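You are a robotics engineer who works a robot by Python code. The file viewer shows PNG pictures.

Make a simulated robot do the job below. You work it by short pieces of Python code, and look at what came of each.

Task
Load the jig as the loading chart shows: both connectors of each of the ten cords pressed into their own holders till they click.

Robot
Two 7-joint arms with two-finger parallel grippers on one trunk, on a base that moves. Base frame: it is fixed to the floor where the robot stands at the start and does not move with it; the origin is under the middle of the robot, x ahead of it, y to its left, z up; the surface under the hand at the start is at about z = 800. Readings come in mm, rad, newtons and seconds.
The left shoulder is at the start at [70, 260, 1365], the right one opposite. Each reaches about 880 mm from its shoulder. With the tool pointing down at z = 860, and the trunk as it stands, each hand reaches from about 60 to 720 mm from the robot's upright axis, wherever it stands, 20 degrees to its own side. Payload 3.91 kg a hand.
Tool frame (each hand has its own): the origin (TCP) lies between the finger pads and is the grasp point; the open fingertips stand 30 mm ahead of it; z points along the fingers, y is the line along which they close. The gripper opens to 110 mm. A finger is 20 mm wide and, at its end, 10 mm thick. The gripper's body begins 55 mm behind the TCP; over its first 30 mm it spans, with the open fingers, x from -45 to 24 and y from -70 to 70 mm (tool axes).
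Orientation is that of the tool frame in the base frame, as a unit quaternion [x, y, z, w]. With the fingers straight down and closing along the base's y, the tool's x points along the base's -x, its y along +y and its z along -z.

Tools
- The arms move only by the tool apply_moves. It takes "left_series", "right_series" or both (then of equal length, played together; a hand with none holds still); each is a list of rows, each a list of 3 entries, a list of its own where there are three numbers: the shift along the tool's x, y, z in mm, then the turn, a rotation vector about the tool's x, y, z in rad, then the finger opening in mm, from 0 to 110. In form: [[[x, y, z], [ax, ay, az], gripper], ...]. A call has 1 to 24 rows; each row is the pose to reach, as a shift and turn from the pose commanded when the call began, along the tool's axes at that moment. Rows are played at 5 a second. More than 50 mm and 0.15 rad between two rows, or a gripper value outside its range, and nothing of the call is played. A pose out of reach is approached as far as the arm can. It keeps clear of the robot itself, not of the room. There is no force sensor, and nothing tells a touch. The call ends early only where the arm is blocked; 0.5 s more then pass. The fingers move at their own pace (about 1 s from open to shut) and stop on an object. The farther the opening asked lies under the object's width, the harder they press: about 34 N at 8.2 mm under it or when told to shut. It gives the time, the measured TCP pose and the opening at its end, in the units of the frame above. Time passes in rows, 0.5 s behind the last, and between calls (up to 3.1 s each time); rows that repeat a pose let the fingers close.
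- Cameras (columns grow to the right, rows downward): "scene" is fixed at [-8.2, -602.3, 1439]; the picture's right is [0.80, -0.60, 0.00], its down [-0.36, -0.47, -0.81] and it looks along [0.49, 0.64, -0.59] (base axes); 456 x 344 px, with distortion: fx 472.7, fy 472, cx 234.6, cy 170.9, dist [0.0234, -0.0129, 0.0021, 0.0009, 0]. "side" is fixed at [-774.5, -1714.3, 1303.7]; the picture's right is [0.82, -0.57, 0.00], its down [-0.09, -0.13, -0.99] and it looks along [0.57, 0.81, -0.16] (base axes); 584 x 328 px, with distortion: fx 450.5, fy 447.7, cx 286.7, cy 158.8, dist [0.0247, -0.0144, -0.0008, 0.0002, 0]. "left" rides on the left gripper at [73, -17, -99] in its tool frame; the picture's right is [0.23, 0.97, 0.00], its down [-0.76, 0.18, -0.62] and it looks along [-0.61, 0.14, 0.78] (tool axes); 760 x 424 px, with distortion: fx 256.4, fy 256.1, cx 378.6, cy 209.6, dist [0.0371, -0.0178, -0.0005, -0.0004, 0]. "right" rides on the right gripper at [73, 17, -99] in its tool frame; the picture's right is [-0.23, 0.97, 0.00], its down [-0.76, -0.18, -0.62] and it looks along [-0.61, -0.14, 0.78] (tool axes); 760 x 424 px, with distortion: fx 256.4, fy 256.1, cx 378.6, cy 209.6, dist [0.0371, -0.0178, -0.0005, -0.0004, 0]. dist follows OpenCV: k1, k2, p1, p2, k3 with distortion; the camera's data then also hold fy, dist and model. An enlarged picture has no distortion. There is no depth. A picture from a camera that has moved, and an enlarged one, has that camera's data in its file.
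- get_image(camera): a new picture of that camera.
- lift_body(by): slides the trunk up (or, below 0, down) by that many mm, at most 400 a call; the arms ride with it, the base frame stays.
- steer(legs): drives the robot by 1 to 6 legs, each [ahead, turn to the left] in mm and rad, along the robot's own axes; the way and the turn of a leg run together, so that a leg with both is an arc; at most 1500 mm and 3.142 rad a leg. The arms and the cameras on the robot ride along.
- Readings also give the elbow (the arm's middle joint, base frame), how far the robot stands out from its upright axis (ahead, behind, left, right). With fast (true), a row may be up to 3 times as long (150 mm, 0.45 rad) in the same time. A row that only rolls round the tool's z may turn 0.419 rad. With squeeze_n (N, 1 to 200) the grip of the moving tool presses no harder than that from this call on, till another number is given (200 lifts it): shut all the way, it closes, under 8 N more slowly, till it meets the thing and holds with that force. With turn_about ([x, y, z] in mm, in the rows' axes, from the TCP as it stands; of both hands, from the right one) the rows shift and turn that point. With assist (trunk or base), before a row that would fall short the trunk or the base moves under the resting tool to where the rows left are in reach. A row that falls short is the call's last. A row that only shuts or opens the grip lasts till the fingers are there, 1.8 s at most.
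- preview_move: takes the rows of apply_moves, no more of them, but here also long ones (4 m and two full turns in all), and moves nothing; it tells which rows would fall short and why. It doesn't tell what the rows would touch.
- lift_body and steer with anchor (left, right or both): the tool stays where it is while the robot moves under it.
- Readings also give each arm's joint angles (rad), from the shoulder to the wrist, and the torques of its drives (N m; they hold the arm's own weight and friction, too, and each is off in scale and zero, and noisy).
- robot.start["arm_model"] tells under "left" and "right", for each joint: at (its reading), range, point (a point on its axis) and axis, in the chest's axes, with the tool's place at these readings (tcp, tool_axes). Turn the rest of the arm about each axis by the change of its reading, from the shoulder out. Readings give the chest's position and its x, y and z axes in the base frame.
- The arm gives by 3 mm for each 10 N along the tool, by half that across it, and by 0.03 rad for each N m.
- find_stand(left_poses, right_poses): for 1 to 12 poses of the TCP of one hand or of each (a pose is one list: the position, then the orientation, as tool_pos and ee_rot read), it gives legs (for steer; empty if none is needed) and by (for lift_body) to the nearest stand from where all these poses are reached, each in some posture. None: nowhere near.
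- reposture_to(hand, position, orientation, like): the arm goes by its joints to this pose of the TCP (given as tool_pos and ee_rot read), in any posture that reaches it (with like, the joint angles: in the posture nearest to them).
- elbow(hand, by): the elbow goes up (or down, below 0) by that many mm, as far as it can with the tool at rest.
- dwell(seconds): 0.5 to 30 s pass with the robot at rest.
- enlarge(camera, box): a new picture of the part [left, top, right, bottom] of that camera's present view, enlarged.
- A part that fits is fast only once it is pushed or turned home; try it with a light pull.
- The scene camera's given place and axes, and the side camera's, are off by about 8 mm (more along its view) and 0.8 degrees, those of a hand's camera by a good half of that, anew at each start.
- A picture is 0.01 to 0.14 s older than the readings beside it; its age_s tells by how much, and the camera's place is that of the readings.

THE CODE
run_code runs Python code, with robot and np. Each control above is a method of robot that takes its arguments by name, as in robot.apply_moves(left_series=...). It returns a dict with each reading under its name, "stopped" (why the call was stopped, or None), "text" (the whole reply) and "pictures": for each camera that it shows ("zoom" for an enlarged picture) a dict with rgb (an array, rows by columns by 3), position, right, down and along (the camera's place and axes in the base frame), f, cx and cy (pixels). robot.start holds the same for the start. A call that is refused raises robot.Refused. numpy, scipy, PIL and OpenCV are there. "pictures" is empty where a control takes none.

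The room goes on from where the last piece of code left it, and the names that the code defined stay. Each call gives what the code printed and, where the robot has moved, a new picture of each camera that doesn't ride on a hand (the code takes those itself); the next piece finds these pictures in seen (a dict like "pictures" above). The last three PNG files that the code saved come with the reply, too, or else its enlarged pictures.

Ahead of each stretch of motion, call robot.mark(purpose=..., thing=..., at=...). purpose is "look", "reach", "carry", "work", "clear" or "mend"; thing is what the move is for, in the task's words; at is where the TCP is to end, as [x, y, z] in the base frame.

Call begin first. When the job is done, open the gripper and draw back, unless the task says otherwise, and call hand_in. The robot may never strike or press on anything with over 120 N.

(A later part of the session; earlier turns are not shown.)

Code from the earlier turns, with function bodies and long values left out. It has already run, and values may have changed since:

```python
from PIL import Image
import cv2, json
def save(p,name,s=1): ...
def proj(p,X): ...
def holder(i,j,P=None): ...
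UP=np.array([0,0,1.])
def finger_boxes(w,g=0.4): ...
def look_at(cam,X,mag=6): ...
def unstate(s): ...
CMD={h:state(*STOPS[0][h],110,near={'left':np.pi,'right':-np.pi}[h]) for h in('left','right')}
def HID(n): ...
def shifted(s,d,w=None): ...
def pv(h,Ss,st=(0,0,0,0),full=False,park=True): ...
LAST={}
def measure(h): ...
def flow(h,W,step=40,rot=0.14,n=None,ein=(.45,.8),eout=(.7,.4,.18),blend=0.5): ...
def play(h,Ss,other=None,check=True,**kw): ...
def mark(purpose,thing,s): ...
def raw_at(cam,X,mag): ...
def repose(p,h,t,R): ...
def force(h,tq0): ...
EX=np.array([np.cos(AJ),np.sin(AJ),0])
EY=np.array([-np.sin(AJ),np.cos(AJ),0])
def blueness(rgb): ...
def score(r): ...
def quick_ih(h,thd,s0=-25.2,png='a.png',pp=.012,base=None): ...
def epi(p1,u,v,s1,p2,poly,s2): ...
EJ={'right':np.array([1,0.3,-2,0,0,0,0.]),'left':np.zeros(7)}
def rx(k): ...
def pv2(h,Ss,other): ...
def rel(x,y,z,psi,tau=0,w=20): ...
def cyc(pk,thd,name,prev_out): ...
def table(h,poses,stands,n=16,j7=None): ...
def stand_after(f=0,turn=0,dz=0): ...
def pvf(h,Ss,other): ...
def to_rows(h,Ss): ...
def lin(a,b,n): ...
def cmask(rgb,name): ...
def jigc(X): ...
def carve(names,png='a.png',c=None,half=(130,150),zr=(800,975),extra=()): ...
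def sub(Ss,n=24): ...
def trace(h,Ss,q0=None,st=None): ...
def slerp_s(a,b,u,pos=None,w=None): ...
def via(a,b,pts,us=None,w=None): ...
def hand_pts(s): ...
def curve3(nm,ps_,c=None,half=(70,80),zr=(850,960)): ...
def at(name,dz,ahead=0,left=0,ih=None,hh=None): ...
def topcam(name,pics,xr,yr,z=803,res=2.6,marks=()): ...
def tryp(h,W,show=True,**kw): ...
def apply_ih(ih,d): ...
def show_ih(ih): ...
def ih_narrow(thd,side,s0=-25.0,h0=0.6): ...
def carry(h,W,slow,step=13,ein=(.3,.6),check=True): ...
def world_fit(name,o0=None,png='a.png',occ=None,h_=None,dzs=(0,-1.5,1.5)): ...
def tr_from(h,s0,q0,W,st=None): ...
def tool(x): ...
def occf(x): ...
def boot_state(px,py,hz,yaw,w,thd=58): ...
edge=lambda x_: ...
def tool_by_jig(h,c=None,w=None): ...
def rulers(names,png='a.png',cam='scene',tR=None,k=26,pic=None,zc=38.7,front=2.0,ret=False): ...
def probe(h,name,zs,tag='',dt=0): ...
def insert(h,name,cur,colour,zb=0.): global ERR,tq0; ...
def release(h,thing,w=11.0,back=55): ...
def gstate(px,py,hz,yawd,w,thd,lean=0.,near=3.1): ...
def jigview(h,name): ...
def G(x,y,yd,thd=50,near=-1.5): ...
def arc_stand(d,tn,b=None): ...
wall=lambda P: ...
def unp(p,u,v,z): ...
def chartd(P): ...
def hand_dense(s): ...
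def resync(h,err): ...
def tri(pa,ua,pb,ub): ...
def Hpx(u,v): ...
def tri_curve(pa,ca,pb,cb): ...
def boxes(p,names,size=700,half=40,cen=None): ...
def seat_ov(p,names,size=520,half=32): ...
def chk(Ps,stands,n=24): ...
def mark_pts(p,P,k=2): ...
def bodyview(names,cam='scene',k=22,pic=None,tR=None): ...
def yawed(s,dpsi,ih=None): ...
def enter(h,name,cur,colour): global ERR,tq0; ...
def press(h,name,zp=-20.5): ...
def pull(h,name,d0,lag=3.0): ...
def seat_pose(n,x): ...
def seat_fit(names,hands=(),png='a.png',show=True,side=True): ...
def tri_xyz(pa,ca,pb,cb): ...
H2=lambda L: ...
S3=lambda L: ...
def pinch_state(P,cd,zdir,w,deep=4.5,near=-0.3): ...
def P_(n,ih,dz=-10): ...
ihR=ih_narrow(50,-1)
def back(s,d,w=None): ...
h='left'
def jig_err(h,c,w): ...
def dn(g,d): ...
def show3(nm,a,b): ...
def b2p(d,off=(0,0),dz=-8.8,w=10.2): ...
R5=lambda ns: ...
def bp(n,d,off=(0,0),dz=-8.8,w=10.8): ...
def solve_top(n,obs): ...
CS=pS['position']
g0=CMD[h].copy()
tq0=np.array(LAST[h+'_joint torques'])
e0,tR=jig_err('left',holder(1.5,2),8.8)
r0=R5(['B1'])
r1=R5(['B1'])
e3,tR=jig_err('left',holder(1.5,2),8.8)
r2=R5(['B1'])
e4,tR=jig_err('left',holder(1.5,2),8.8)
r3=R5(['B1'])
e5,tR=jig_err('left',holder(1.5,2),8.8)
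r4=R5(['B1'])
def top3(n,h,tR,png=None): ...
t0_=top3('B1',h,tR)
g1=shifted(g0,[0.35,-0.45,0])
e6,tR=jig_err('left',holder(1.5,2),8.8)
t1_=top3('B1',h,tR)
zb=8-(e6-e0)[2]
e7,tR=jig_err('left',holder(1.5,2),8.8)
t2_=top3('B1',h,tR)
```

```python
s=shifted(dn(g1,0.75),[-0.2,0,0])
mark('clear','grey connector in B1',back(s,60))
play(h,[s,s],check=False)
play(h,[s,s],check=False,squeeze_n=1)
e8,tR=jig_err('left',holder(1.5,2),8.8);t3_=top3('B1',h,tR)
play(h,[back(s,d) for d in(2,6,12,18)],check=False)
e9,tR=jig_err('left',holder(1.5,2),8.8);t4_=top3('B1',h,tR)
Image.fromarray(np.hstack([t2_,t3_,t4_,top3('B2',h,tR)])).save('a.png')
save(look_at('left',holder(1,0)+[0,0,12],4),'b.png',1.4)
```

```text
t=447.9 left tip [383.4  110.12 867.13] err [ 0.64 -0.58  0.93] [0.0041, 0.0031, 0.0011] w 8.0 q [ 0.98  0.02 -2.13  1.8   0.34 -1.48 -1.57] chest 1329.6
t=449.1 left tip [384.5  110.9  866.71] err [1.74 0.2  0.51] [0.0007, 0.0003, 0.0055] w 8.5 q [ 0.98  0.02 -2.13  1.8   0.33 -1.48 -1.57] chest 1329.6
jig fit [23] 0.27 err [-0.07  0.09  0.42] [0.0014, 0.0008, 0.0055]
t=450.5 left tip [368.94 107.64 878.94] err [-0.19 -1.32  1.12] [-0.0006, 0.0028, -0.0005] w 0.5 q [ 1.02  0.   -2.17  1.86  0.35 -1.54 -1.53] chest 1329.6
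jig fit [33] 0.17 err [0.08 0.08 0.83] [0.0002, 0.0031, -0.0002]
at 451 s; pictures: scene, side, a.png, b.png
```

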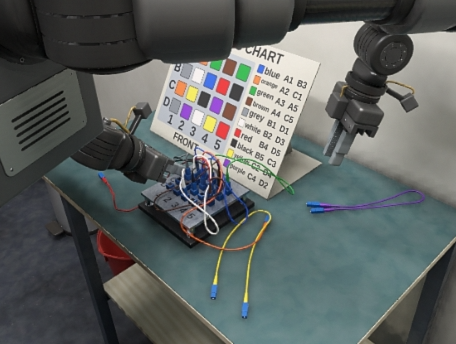

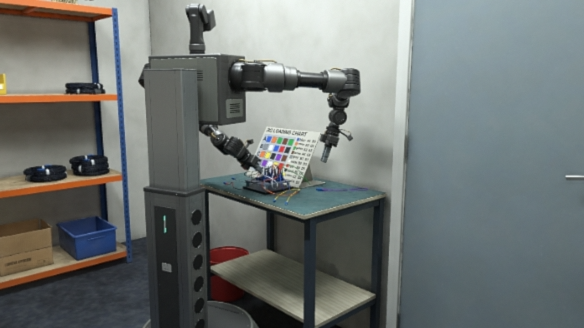

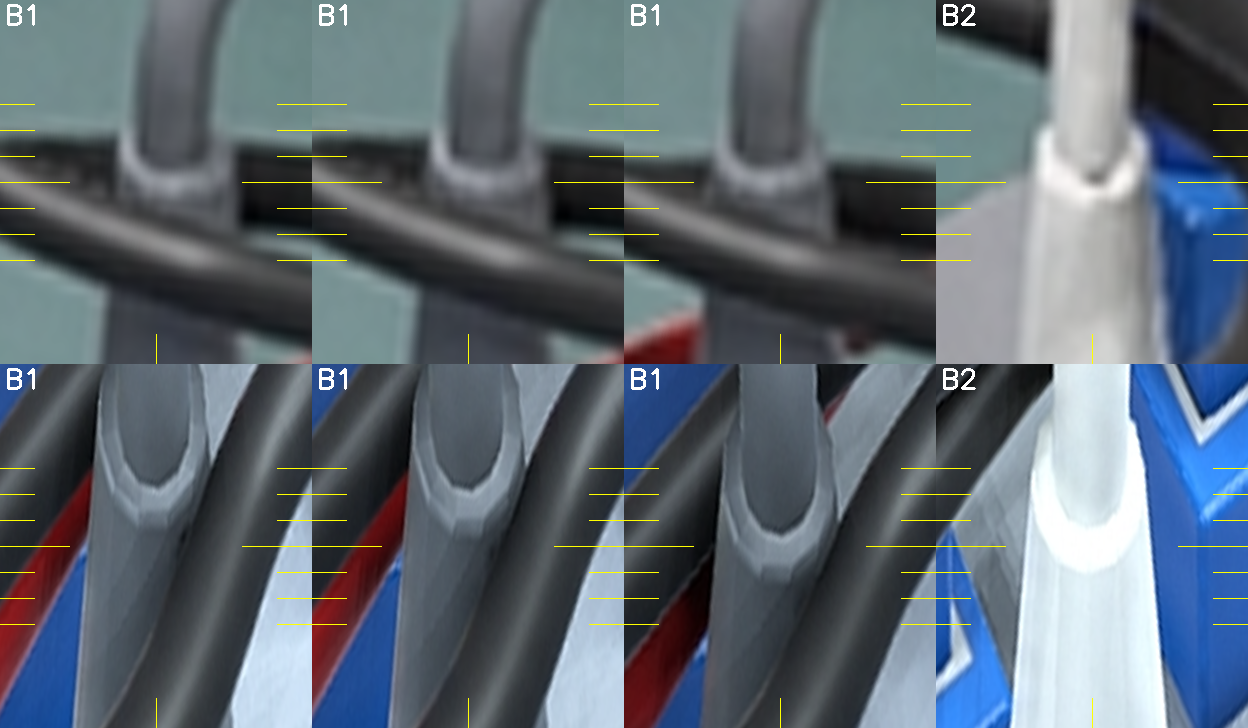

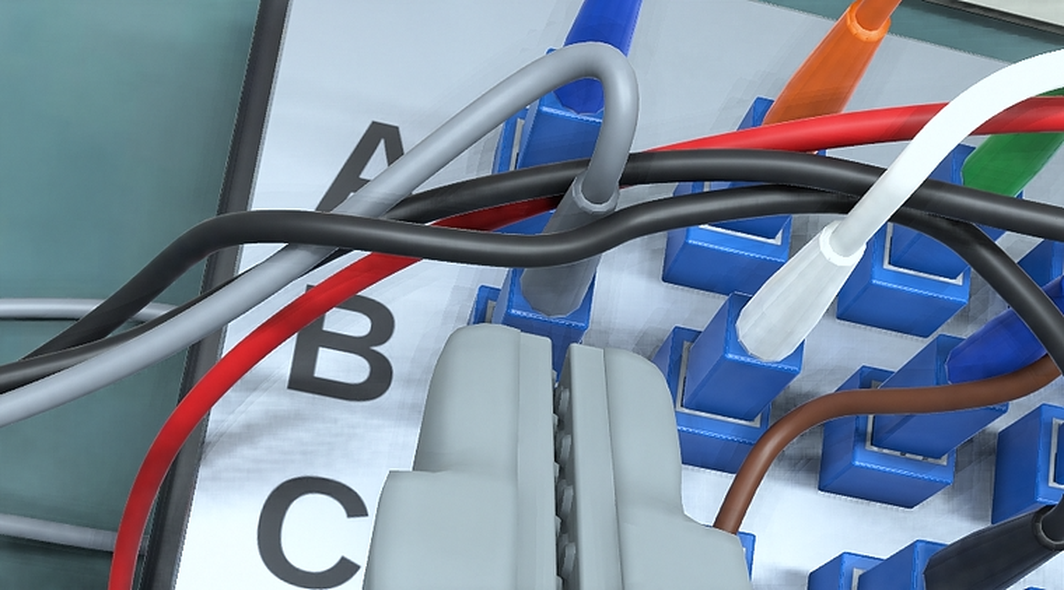

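```python
h='left';s=CMD['left'].copy()
WL=[back(s,30,14),shifted(back(s,62,20),[0,6,8]),np.array([300,200,960,-0.5,0.75,0,20]),np.array([290,380,950,-1.2,0.6,0,20])]
SL=tryp('left',WL)
h='right';IH=ihR;EJ['right']=np.array([0.5,0.5,0.8,0,0,0,0])
b5=at('B5',-6.5);b5[6]=12
pre=back(b5,88,12);print(pre)
WR=[np.array([490,-125,965,0.4,0.1,0,20]),np.array([420,-95,958,1.4,0.6,0,12]),pre]
SR=tryp('right',WR);print(np.round(trace('right',SR)[::3],2))
print('wall',min(wall(hand_dense(q)) for q in SR),'chart',min(chartd(hand_dense(q)) for q in SR))
```

```text
14 ok q3 max -2.01 j5 min -0.67 j6 min -1.68 j2 min -0.02 end [ 1.58  0.79 -2.11  1.85 -0.58  0.24 -2.21]
[406.81 -53.89 925.21   1.7    0.87   0.    12.  ]
21 ok q3 max -1.86 j5 min -1.27 j6 min -0.60 j2 min 0.92 end [ 1.06  1.29 -1.9   2.15 -0.18 -0.   -2.3 ]
[[ 1.54  0.93 -1.88  1.62 -1.24  0.24  0.    0.  ]
 [ 1.59  0.93 -1.91  1.87 -1.27  0.03 -0.09  0.  ]
 [ 1.61  0.95 -1.93  2.14 -1.26 -0.21 -0.23  0.  ]
 [ 1.57  1.02 -1.94  2.35 -1.19 -0.46 -0.49  0.  ]
 [ 1.43  1.19 -1.89  2.43 -0.92 -0.6  -1.08  0.  ]
 [ 1.23  1.35 -1.86  2.38 -0.49 -0.44 -1.82  0.  ]
 [ 1.08  1.31 -1.89  2.2  -0.22 -0.09 -2.24  0.  ]]
wall 80.35194858977093 chart 88.65907452004829
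at 451 s; pictures: scene, side
```

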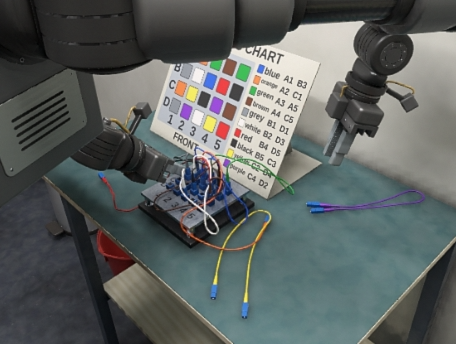

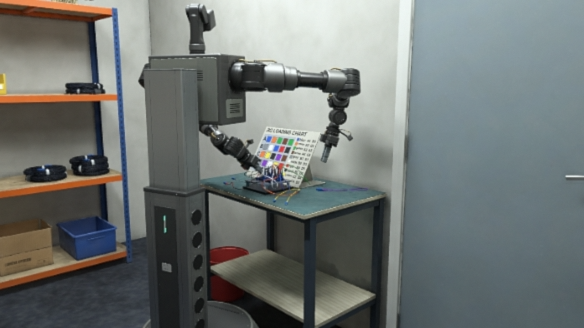

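```python
h='right';GW=7.6
SL=flow('left',WL,n=len(SR),ein=(.25,.5))
for q in SL: q[6]=20
SL[0][6]=0
for q in SR: q[6]=20
for q in SR[8:]: q[6]=12
mark('mend','black connector in B5',pre)
play('right',SR,other=SL,squeeze_n=200)
e,tR=jig_err('right',holder(2,2.5),12)
pH=repose(raw_at('right',holder(1.3,3.5)+[0,0,20],2.8),'right',*tR);save(pH,'b.png',2)
pS=look_at('scene',holder(1.5,3.8)+[0,0,25],5);save(pS,'c.png',3)
Image.fromarray(np.vstack([R5(['B5','C5','A5','A4','B4']),rulers(['B5','C5','A5','A4','B4'],cam='right',tR=tR,ret=True)])).save('a.png')
```

```text
t=456.9 right tip [406.96 -50.7  924.15] err [ 0.15  3.18 -1.07] [-0.0037, -0.0008, -0.0042] w 12.4 q [ 1.03  1.28 -1.85  2.15 -0.19 -0.01 -2.3 ] chest 1329.7
t=456.9 left tip [291.13 379.16 950.95] err [ 1.13 -0.84  0.95] [-0.0013, 0.0011, 0.0045] w 20.3 q [ 1.02  0.82 -1.15  1.8  -1.23  0.07 -2.4 ] chest 1329.7
jig fit [68] 0.26 err [ 0.5   1.79 -0.76] [-0.0024, -0.0007, -0.0034]
at 457 s; pictures: scene, side, b.png, c.png, a.png
```

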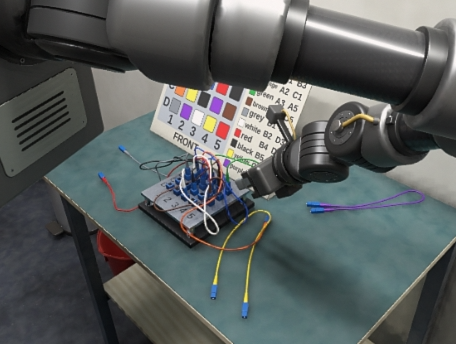

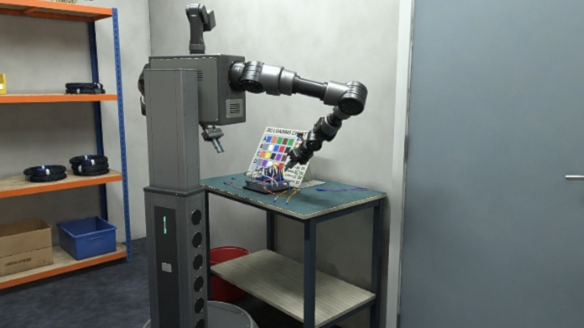

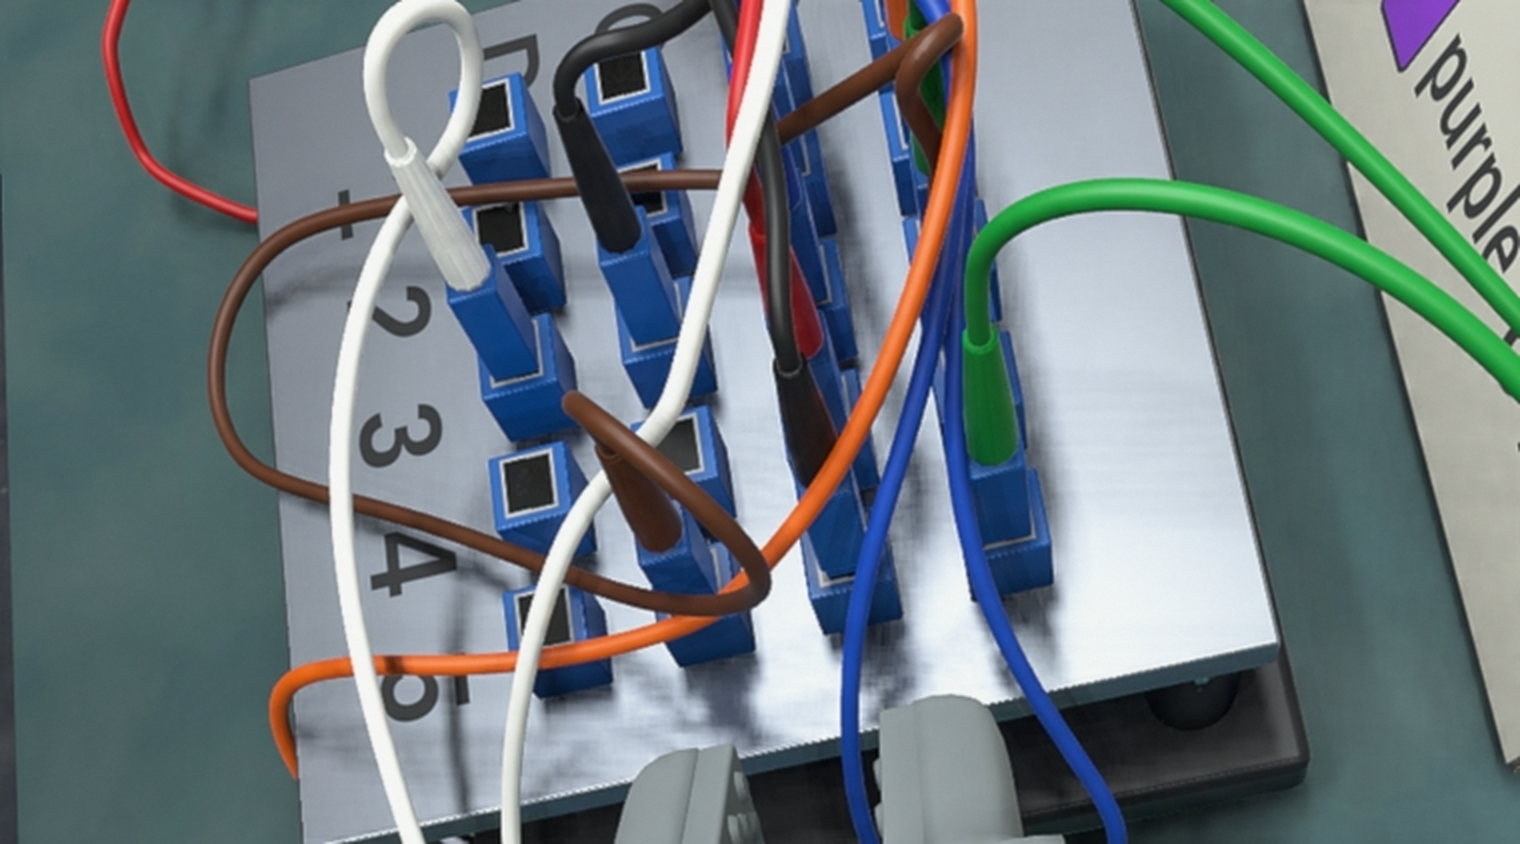

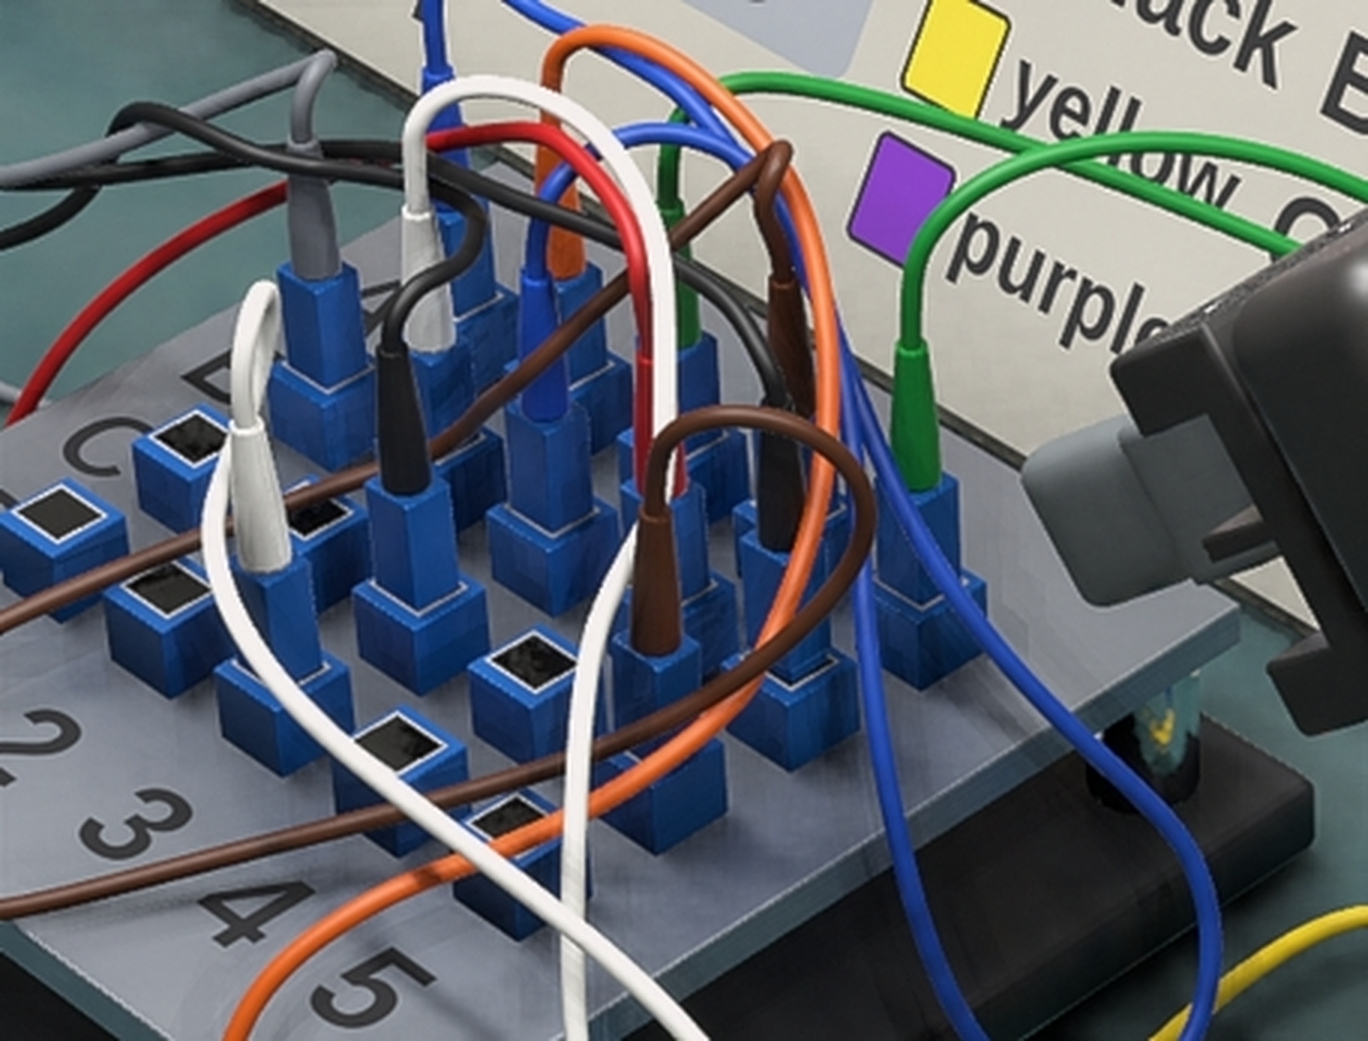

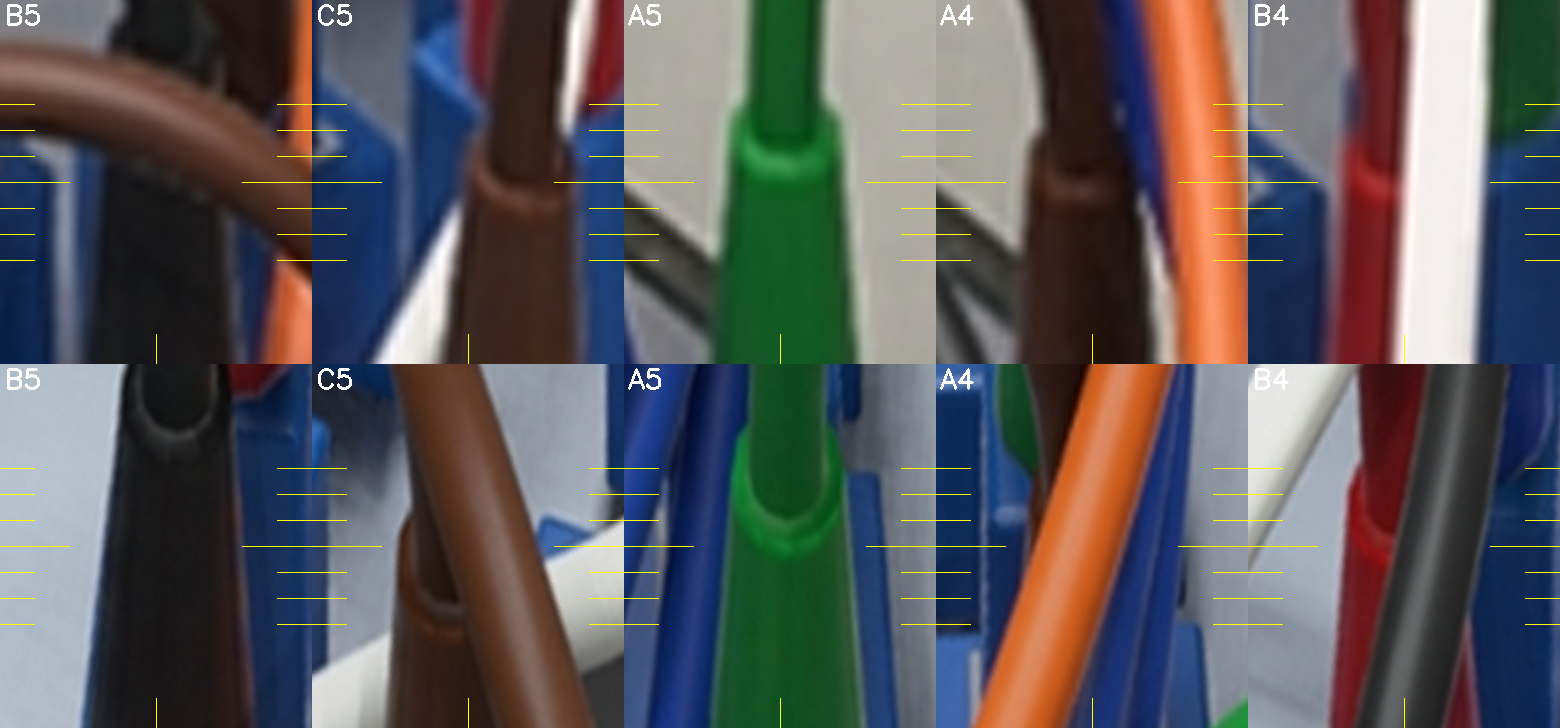

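```python
CH=pH['position'];print(CH)
solve_top('B5',[(CS,0.1,4.3),(CH,0.8,3.9)]);solve_top('C5',[(CS,2.0,-0.7),(CH,-0.6,-2.9)]);solve_top('A5',[(CS,0.25,0.75),(CH,0.3,0.3)])
def show3r(nm,a,b):
    # match by the nearest approach of rays, keeping the order along both curves
    def rays(p,U): d=p['along']+np.outer((U[:,0]-p['cx'])/p['f'],p['right'])+np.outer((U[:,1]-p['cy'])/p['f'],p['down']);return d/np.linalg.norm(d,axis=1)[:,None]
    A=np.array(a,float)/2;B=np.array(b,float)/3;t=np.linspace(0,len(B)-1,400);B=np.stack([np.interp(t,np.arange(len(B)),B[:,k]) for k in(0,1)],1)
    da=rays(pH,A);db=rays(pS,B);w=pS['position']-pH['position'];n=np.cross(da[:,None],db[None]);nn=np.linalg.norm(n,axis=2);D=np.abs(n@w)/nn
    la=np.einsum('jk,ijk->ij',np.cross(w,db),n)/nn**2;X=pH['position']+la[...,None]*da[:,None]
    C=D**2;acc=C[0].copy();bk=[]
    for i in range(1,len(A)):
        M=acc[:,None]+0.002*np.linalg.norm(X[i-1][:,None]-X[i][None],axis=2)**2+np.where(np.arange(400)[:,None]>=np.arange(400)[None],1e6,0);bk.append(M.argmin(0));acc=M.min(0)+C[i]
    j=[acc.argmin()]
    for b_ in bk[::-1]: j.append(b_[j[-1]])
    j=j[::-1];P=X[np.arange(len(A)),j];print(nm,np.round(np.c_[jigc(P),D[np.arange(len(A)),j]],2).tolist());return P
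Or=show3r('orange',[(965,50),(955,140),(930,250),(895,350),(850,440),(800,520),(750,575),(690,622),(600,650),(500,662),(400,665)],[(600,40),(680,70),(750,135),(800,210),(825,300),(828,400),(818,500),(795,590),(760,660),(715,720),(640,780),(550,830),(450,870),(340,920)])
Bf=show3r('blue front',[(935,340),(905,450),(875,540),(855,640),(850,740),(865,840)],[(790,230),(830,320),(850,400),(862,520),(868,650),(882,780),(915,920),(965,1035)])
Bb=show3r('blue rear',[(955,400),(965,520),(1000,630),(1060,730),(1115,820)],[(790,230),(840,340),(870,440),(915,545),(985,640),(1080,735),(1170,820),(1210,900),(1205,1020)])
Bn=show3r('brown',[(600,435),(570,400),(620,440),(700,505),(750,555),(762,590),(720,605),(640,595),(550,565),(450,530),(350,500)],[(652,515),(660,450),(700,420),(760,415),(820,435),(860,490),(862,550),(820,615),(750,675),(660,725),(550,770),(400,815),(200,865)])
Wl=show3r('white',[(775,30),(745,150),(710,280),(675,400),(620,470),(570,530),(530,630),(512,740)],[(480,85),(580,110),(640,190),(665,300),(668,450),(630,550),(595,640),(577,760),(573,900),(577,1035)])
```

```text
[ 430.86 -103.39 1055.79]
B5 ahead 0.72 left 0.56 up 3.52 res [ 0.08 -0.12 -0.01  0.2 ]
C5 ahead 0.33 left -2.85 up 0.71 res [ 0.06 -0.1   0.01  0.16]
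A5 ahead 0.27 left -0.17 up 0.63 res [ 0.06 -0.08 -0.02  0.14]
orange [[-0.19, 3.75, 49.9, 0.18], [-0.06, 4.12, 46.57, 0.04], [0.16, 4.49, 40.68, 0.09], [0.43, 4.8, 33.8, 0.03], [0.76, 5.08, 27.66, 0.1], [1.14, 5.3, 20.75, 0.06], [1.51, 5.44, 15.81, 0.01], [1.96, 5.49, 9.34, 0.28], [2.55, 5.51, 7.84, 0.03], [3.22, 5.41, 6.83, 0.06], [3.87, 5.28, 7.01, 0.09]]
blue front [[0.21, 4.71, 31.07, 0.07], [0.48, 5.07, 22.6, 0.02], [0.75, 5.39, 15.45, 0.08], [1.01, 5.7, 2.78, 0.05], [1.2, 6.04, -12.55, 0.02], [1.28, 6.46, -30.21, 0.12]]
blue rear [[0.16, 4.84, 22.62, 0.08], [0.22, 5.28, 10.8, 0.11], [0.13, 5.76, -0.75, 0.07], [-0.14, 6.24, -14.55, 0.08], [-0.43, 6.67, -30.39, 0.04]]
brown [[2.0, 5.15, 42.59, 0.0], [2.03, 5.21, 51.84, 1.12], [1.73, 5.71, 58.43, 0.06], [1.45, 5.96, 52.35, 0.07], [1.31, 6.02, 42.31, 0.04], [1.37, 5.87, 28.48, 0.01], [1.69, 5.63, 17.53, 0.04], [2.26, 5.19, 7.31, 0.01], [2.92, 4.61, -0.81, 0.07], [3.67, 4.03, -6.16, 0.03], [4.3, 3.74, -2.15, 3.57]]
white [[0.71, 3.64, 56.85, 0.1], [0.98, 4.07, 51.9, 0.16], [1.3, 4.47, 44.21, 0.02], [1.67, 4.7, 31.8, 0.04], [2.08, 4.9, 27.03, 0.05], [2.45, 5.11, 23.97, 0.06], [2.89, 5.43, 14.32, 0.01], [3.29, 5.8, 0.27, 0.01]]
at 457 s; pictures: none, as the robot has not moved
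```

```python
Image.fromarray(np.hstack([bodyview(['B5','A5'],cam='right',tR=tR,k=22),bodyview(['B5','A5'],cam='scene',k=22)])).save('a.png')
def boot_state(n,psi,thd,hc,up=0.,w=8,off=(0,0),over=4.0):
    # the fingers' end face crosses the connector's axis at height hc (over the mouth), its upper corner lying 'over' mm beyond the axis
    s=np.array([0,0,0,psi,np.radians(thd),0,w],float);t,R=unstate(s);x=R[:,0]*np.sign(R[2,0]);u=over/np.hypot(x[0],x[1])
    P=holder(*HID(n))+(hc+up)*UP+off[0]*EX+off[1]*EY;s[:3]=P+(u-10)*x;return s
def fing_dist(s,P,w=None):
    t,R=unstate(s);Q=(np.atleast_2d(P)-t)@R;o=[]
    for lo,hi in finger_boxes(s[6] if w is None else w,0):
        d=np.maximum(lo-Q,Q-hi);o.append(np.where(d.max(1)>0,np.linalg.norm(np.maximum(d,0),axis=1),d.max(1)))
    return np.min(o,0)
def dens(P,n=8): t=np.linspace(0,len(P)-1,n*len(P));return np.stack([np.interp(t,np.arange(len(P)),P[:,k]) for k in range(3)],1)
def boot_clear(s,n,w=None):
    hh=np.arange(2,39,1.);r=np.where(hh<16.5,4.5,3.6-(hh-16.5)*1.45/22);return (fing_dist(s,holder(*HID(n))+np.outer(hh,UP),w)-r).min()
Gr=show3r('green A5',[(982,335),(980,270),(1020,215),(1130,192),(1250,215),(1400,290),(1510,375)],[(912,345),(912,280),(935,215),(1000,170),(1100,145),(1200,143),(1300,165),(1365,190)])
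Bk=show3r('black',[(790,360),(780,290),(772,200),(768,130),(740,50)],[(778,405),(760,350),(725,295),(670,262),(560,218),(440,170)])
for psi in(1.7,2.0,2.2,2.4):
  for thd in(30,40,50):
    s=boot_state('B5',psi,thd,29.5,0,8)
    print(psi,thd,{k:round(float(min(fing_dist(shifted(s,[0,0,u]),dens(P)).min() for u in(0,3.5))-1.5),1) for k,P in dict(orange=Or,bluef=Bf,brown=Bn,white=Wl,green=Gr,black=Bk).items()},{n:round(float(boot_clear(s,n)),1) for n in('A5','C5','B4','A4')},'chart %.0f'%chartd(hand_dense(s)))
```

```text
green A5 [[-0.02, 5.0, 38.91, 0.05], [-0.05, 5.01, 49.98, 0.02], [-0.27, 4.93, 54.63, 0.03], [-0.72, 5.23, 62.14, 0.1], [-1.18, 5.53, 63.14, 0.04], [-1.74, 5.94, 59.52, 0.02], [-2.19, 6.29, 53.21, 0.02]]
black [[0.96, 4.97, 42.07, 0.01], [0.93, 4.79, 48.57, 0.01], [0.88, 4.4, 52.17, 0.03], [0.85, 3.95, 51.13, 0.04], [0.93, 3.41, 50.63, 0.01]]
1.7 30 {'orange': -2.1, 'bluef': 2.3, 'brown': -6.4, 'white': 2.0, 'green': 8.6, 'black': 1.5} {'A5': 6.7, 'C5': 6.7, 'B4': 17.7, 'A4': 19.5} chart 108
1.7 40 {'orange': -1.6, 'bluef': 2.4, 'brown': -6.1, 'white': 2.2, 'green': 8.6, 'black': 1.6} {'A5': 6.7, 'C5': 6.7, 'B4': 17.8, 'A4': 19.6} chart 106
1.7 50 {'orange': -1.8, 'bluef': 0.7, 'brown': -5.6, 'white': 2.5, 'green': 8.6, 'black': 1.7} {'A5': 6.7, 'C5': 6.7, 'B4': 17.9, 'A4': 19.7} chart 104
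2.0 30 {'orange': -3.8, 'bluef': 0.2, 'brown': -3.2, 'white': 5.9, 'green': 5.5, 'black': 1.2} {'A5': 5.4, 'C5': 6.4, 'B4': 16.3, 'A4': 16.9} chart 83
2.0 40 {'orange': -3.7, 'bluef': -0.5, 'brown': -3.1, 'white': 6.1, 'green': 6.8, 'black': 1.4} {'A5': 5.3, 'C5': 6.4, 'B4': 16.4, 'A4': 17.0} chart 77
2.0 50 {'orange': -3.6, 'bluef': -1.3, 'brown': -2.3, 'white': 6.5, 'green': 7.5, 'black': 1.5} {'A5': 4.6, 'C5': 6.5, 'B4': 16.5, 'A4': 17.1} chart 72
2.2 30 {'orange': -4.9, 'bluef': -1.3, 'brown': -1.0, 'white': 8.5, 'green': 2.4, 'black': 1.0} {'A5': 3.4, 'C5': 7.4, 'B4': 14.4, 'A4': 16.3} chart 69
2.2 40 {'orange': -5.1, 'bluef': -2.3, 'brown': -0.7, 'white': 8.5, 'green': 2.7, 'black': 1.3} {'A5': 3.2, 'C5': 7.4, 'B4': 14.5, 'A4': 16.3} chart 60
2.2 50 {'orange': -5.1, 'bluef': -3.3, 'brown': 0.8, 'white': 8.6, 'green': 4.1, 'black': 1.4} {'A5': 3.2, 'C5': 7.5, 'B4': 14.6, 'A4': 16.4} chart 52
2.4 30 {'orange': -5.9, 'bluef': -2.6, 'brown': 2.1, 'white': 9.9, 'green': -1.1, 'black': 0.8} {'A5': 0.8, 'C5': 9.5, 'B4': 11.8, 'A4': 16.6} chart 62
2.4 40 {'orange': -6.0, 'bluef': -3.8, 'brown': 2.9, 'white': 9.8, 'green': -1.2, 'black': 1.2} {'A5': 0.8, 'C5': 9.5, 'B4': 11.8, 'A4': 16.7} chart 51
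2.4 50 {'orange': -6.4, 'bluef': -4.9, 'brown': 4.3, 'white': 9.7, 'green': -1.0, 'black': 1.3} {'A5': 0.8, 'C5': 9.6, 'B4': 11.9, 'A4': 16.7} chart 41
at 457 s; pictures: a.png
```

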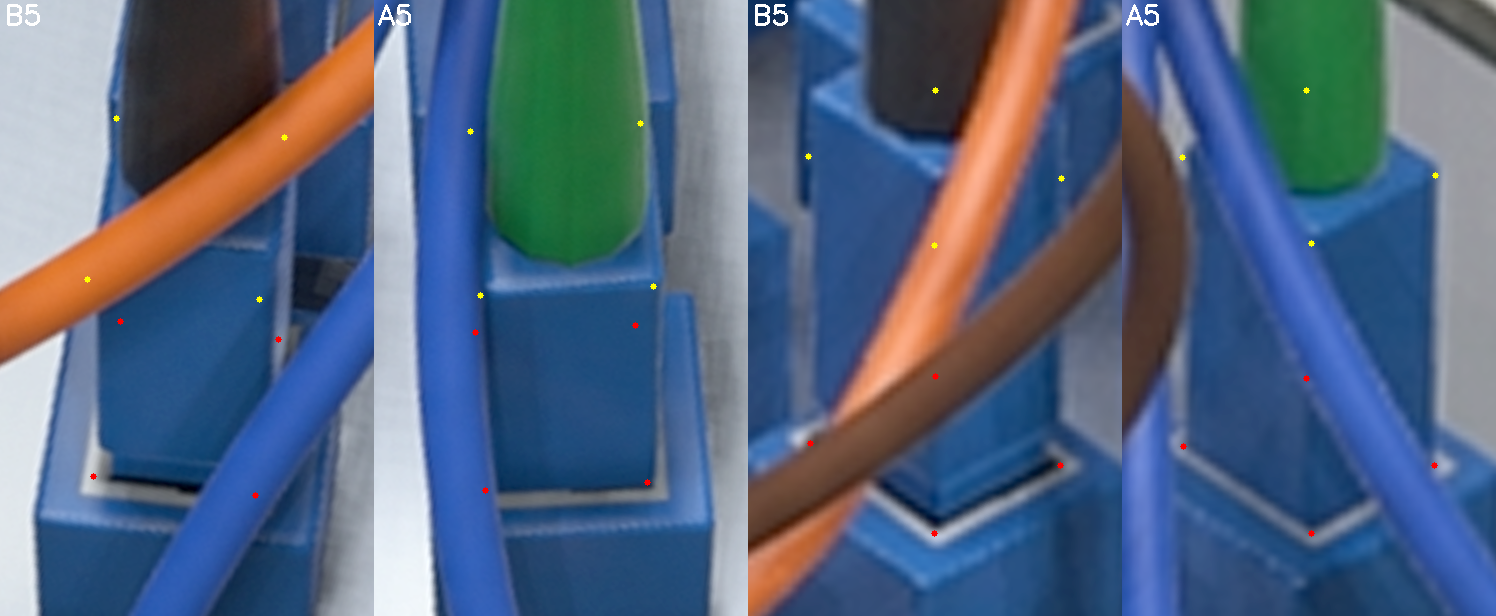

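```python
CORD=dict(orange=Or,bluef=Bf,brown=Bn,white=Wl,green=Gr,black=Bk)
def clear_along(Ss,names,cords=None):
    cords=cords or CORD;D=[a+(b-a)*u for a,b in zip(Ss[:-1],Ss[1:]) for u in(0,.25,.5,.75)]+[Ss[-1]]
    print({k:round(float(min(fing_dist(s,dens(P)).min() for s in D)-1.5),1) for k,P in cords.items()},{n:round(float(min(boot_clear(s,n) for s in D)),1) for n in names},'chart %.0f'%min(chartd(hand_dense(s)) for s in Ss))
h='right';e=np.array([0.5,1.5,-0.3,-0.002,0,-0.003,0])
tg=boot_state('B5',2.12,45,31.5,3.5,12,(0.5,0.4));print(tg)
Ss=flow(h,[back(tg,62)-e,back(tg,25)-e],step=22)
clear_along([q+e for q in Ss]+[back(tg,12),tg],['A5','C5','B4','A4'])
print(pv(h,Ss+[tg],park=False))
```

```text
[400.31  13.93 890.54   2.12   0.79   0.    12.  ]
{'orange': -2.0, 'bluef': 0.9, 'brown': -0.8, 'white': 8.2, 'green': 3.8, 'black': 3.4} {'A5': 1.8, 'C5': 6.1, 'B4': 15.6, 'A4': 14.5} chart 65
ok
at 457 s; pictures: scene, side
```

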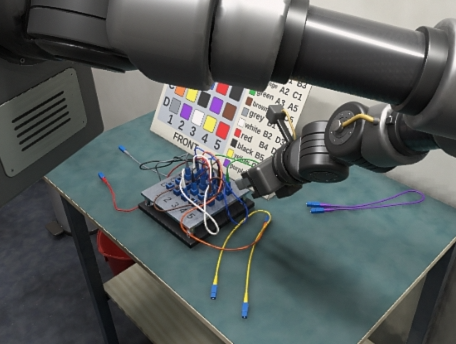

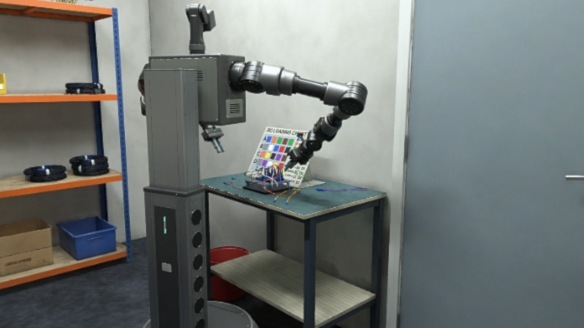

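```python
mark('mend','black connector in B5',tg)
Ss=flow(h,[back(tg,62)-e,back(tg,14)-e],step=22,eout=(.6,.35,.15))
play(h,Ss)
e,tR=jig_err('right',holder(2,2.5),12)
pH=repose(raw_at('right',holder(1.0,4)+[0,0,30],3.4),'right',*tR);save(pH,'b.png',2)
pS=look_at('scene',holder(1.2,4)+[0,0,30],6);save(pS,'c.png',2.5)
```

```text
t=458.7 right tip [405.24   8.92 898.17] err [ 0.26  4.94 -2.57] [-0.0043, 0.0082, -0.0046] w 12.4 q [ 1.18  0.98 -1.86  1.92 -0.51  0.19 -2.42] chest 1333.5
jig fit [80] 0.37 err [ 0.25  2.89 -1.54] [-0.0021, 0.0063, -0.003]
at 459 s; pictures: scene, side, b.png, c.png
```

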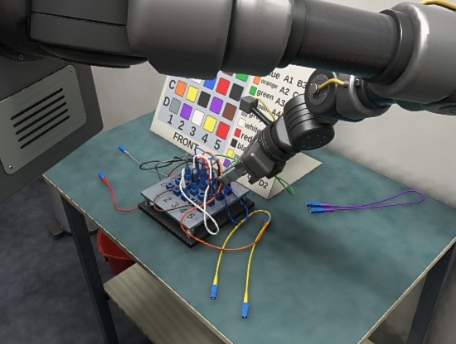

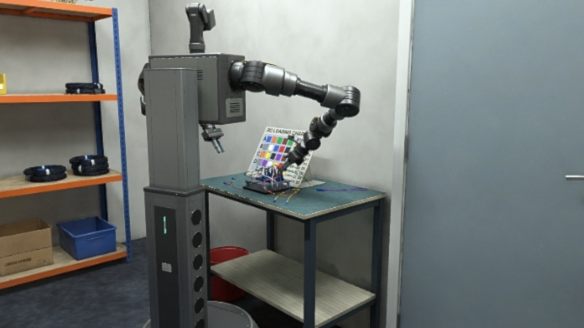

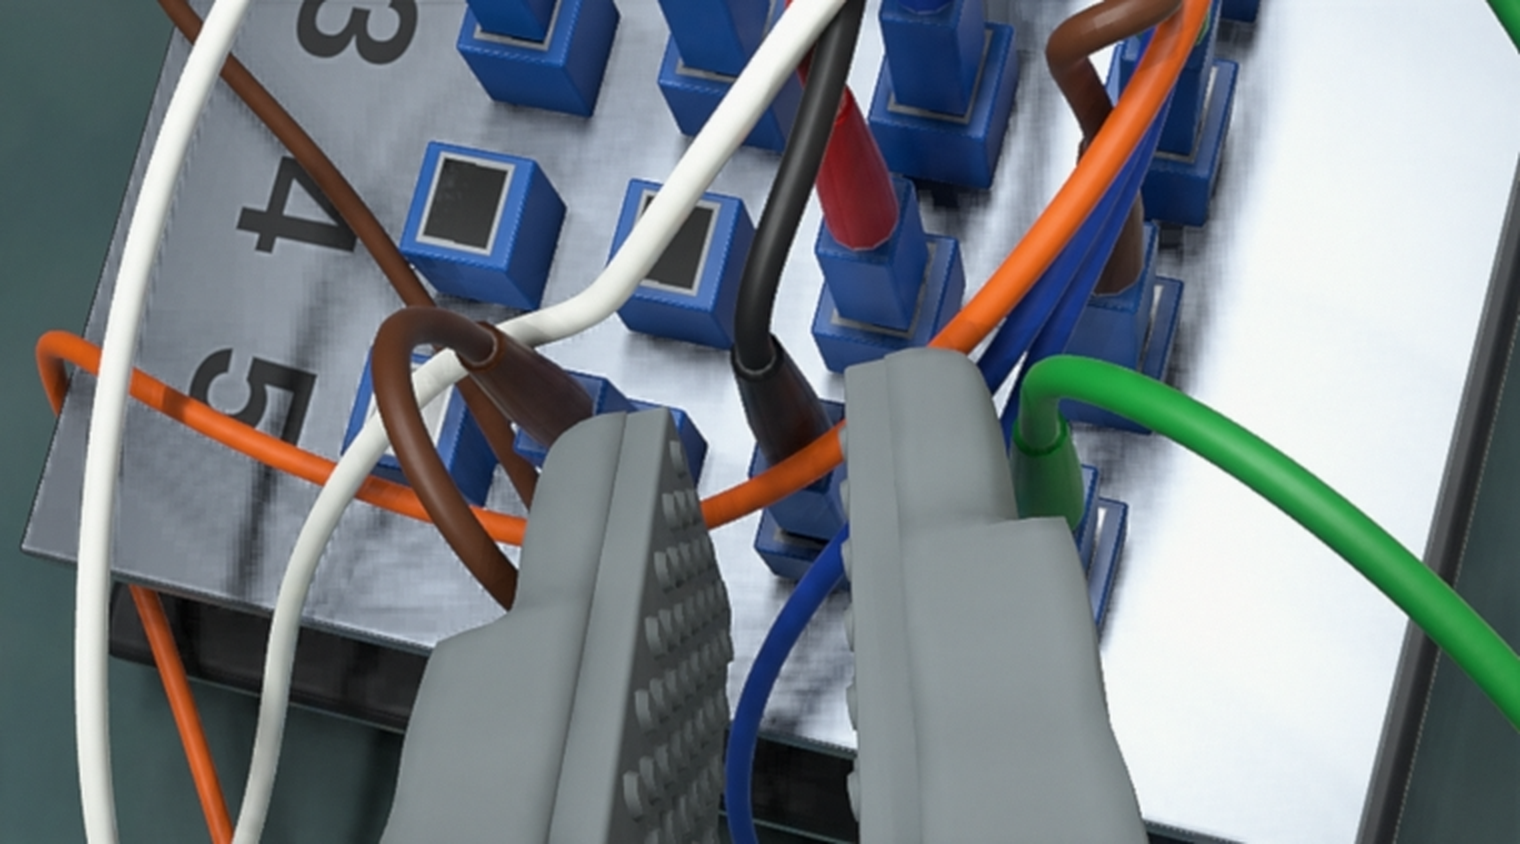

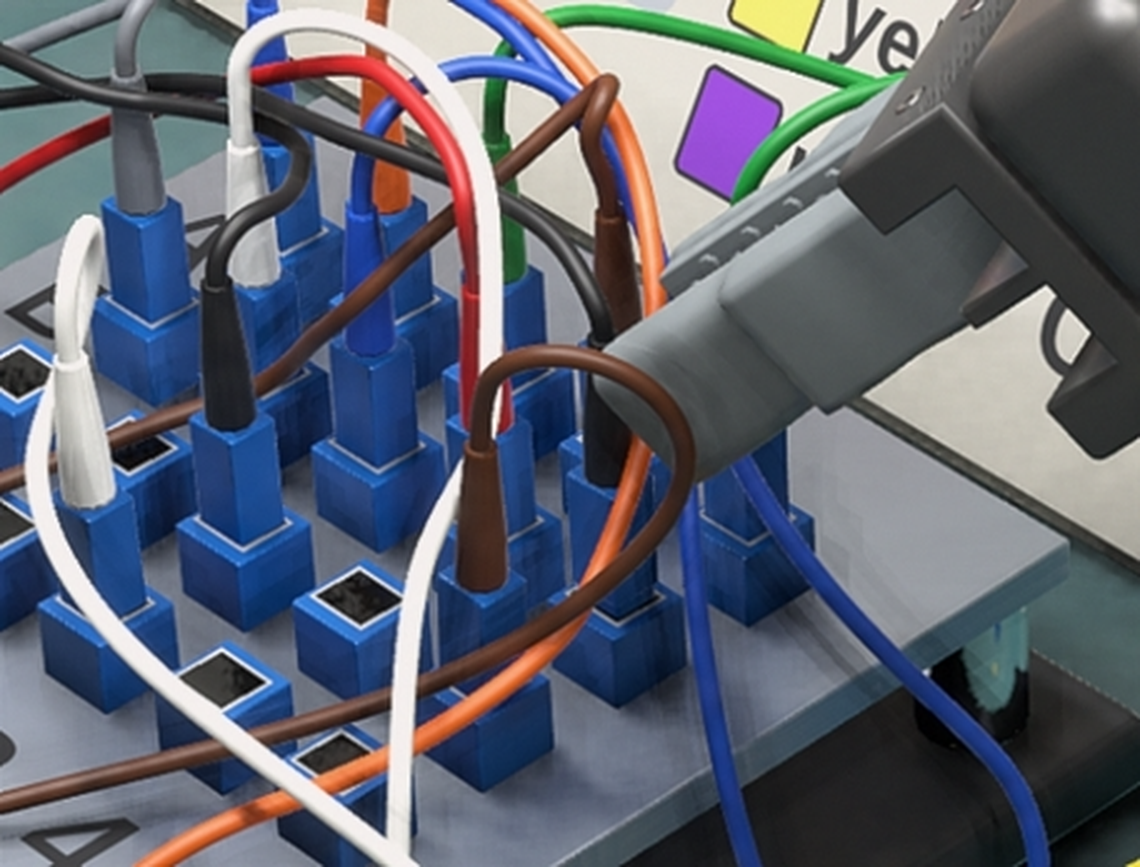

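```python
def draw_f(p,t,R,w,sc=3,col=(255,255,0),im=None):
    im=cv2.resize(p['rgb'],None,fx=sc,fy=sc,interpolation=cv2.INTER_CUBIC) if im is None else im
    for lo,hi in finger_boxes(w,0)[:4]:
        pts=np.array([[x,y,z] for x in(lo[0],hi[0]) for y in(lo[1],hi[1]) for z in(lo[2],hi[2])]);uv=(proj(p,t+pts@R.T)+.5)*sc
        for i in range(8):
            for j in range(i):
                if bin(i^j).count('1')==1: cv2.line(im,tuple(uv[i].astype(int)),tuple(uv[j].astype(int)),col,1)
    return im
im=draw_f(pS,*tR,12.2);im=draw_f(pS,*measure('right'),12.2,col=(255,0,0),im=im);Image.fromarray(im[150:800,600:1368]).resize((1536,1300)).save('a.png')
Image.fromarray(np.vstack([rulers(['B5','C5','A5','B4','B3'],cam='right',tR=tR,ret=True)])).save('b.png')
```

```text
at 459 s; pictures: a.png, b.png
```

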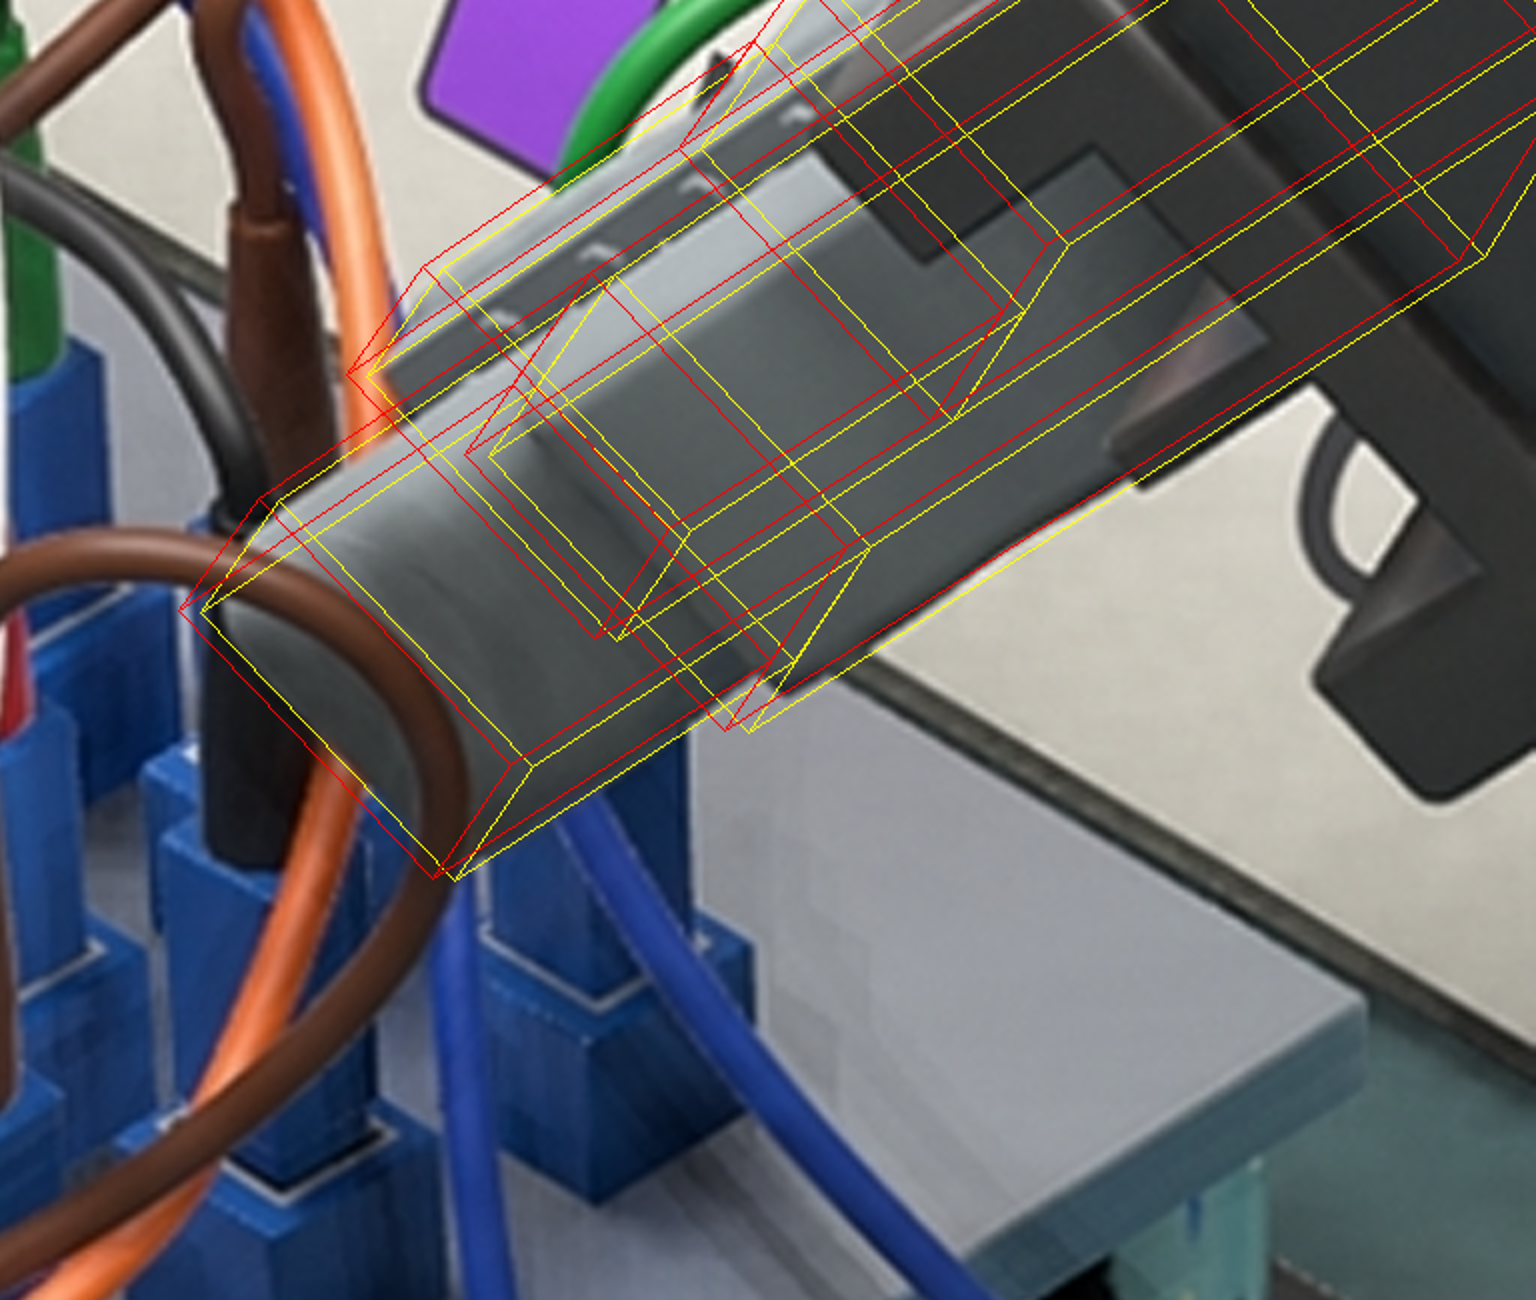

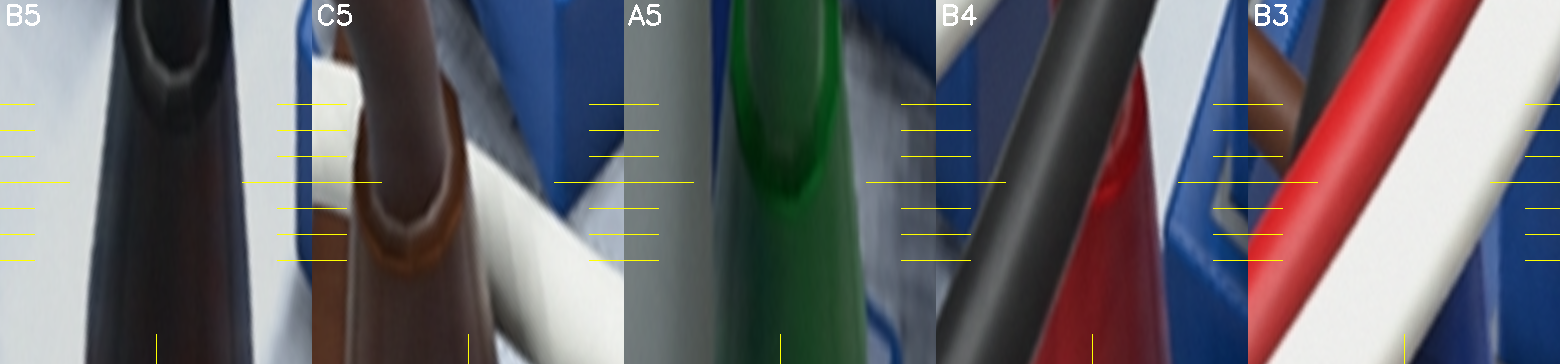

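```python
t_=tg-e
play(h,[back(t_,d) for d in(9,4,1,0,0)]+[shifted(t_,0,0)],check=False)
g0=CMD[h].copy();tq0=np.array(LAST[h+'_joint torques'])
e0,tR=jig_err('right',holder(2,2.5),5.5);print(CMD[h]+e0-tg)
pH=repose(raw_at('right',holder(1.0,4)+[0,0,30],3.6),'right',*tR);save(pH,'b.png',1.6)
pS=look_at('scene',holder(1.2,4)+[0,0,25],6);save(pS,'c.png',2.5)
ta=top3('B5',h,tR);Image.fromarray(ta).save('a.png')
```

```text
t=460.2 right tip [400.38  14.79 890.46] err [ 0.31  3.75 -1.62] [-0.0032, 0.0059, -0.0081] w 3.9 q [ 1.16  0.96 -1.86  1.91 -0.5   0.16 -2.41] chest 1333.5
jig fit [71] 0.4 err [ 0.54  3.01 -1.14] [-0.0023, 0.0047, -0.0051]
[  0.29   0.13   0.4   -0.    -0.    -0.   -12.  ]
at 460 s; pictures: scene, side, b.png, c.png, a.png
```

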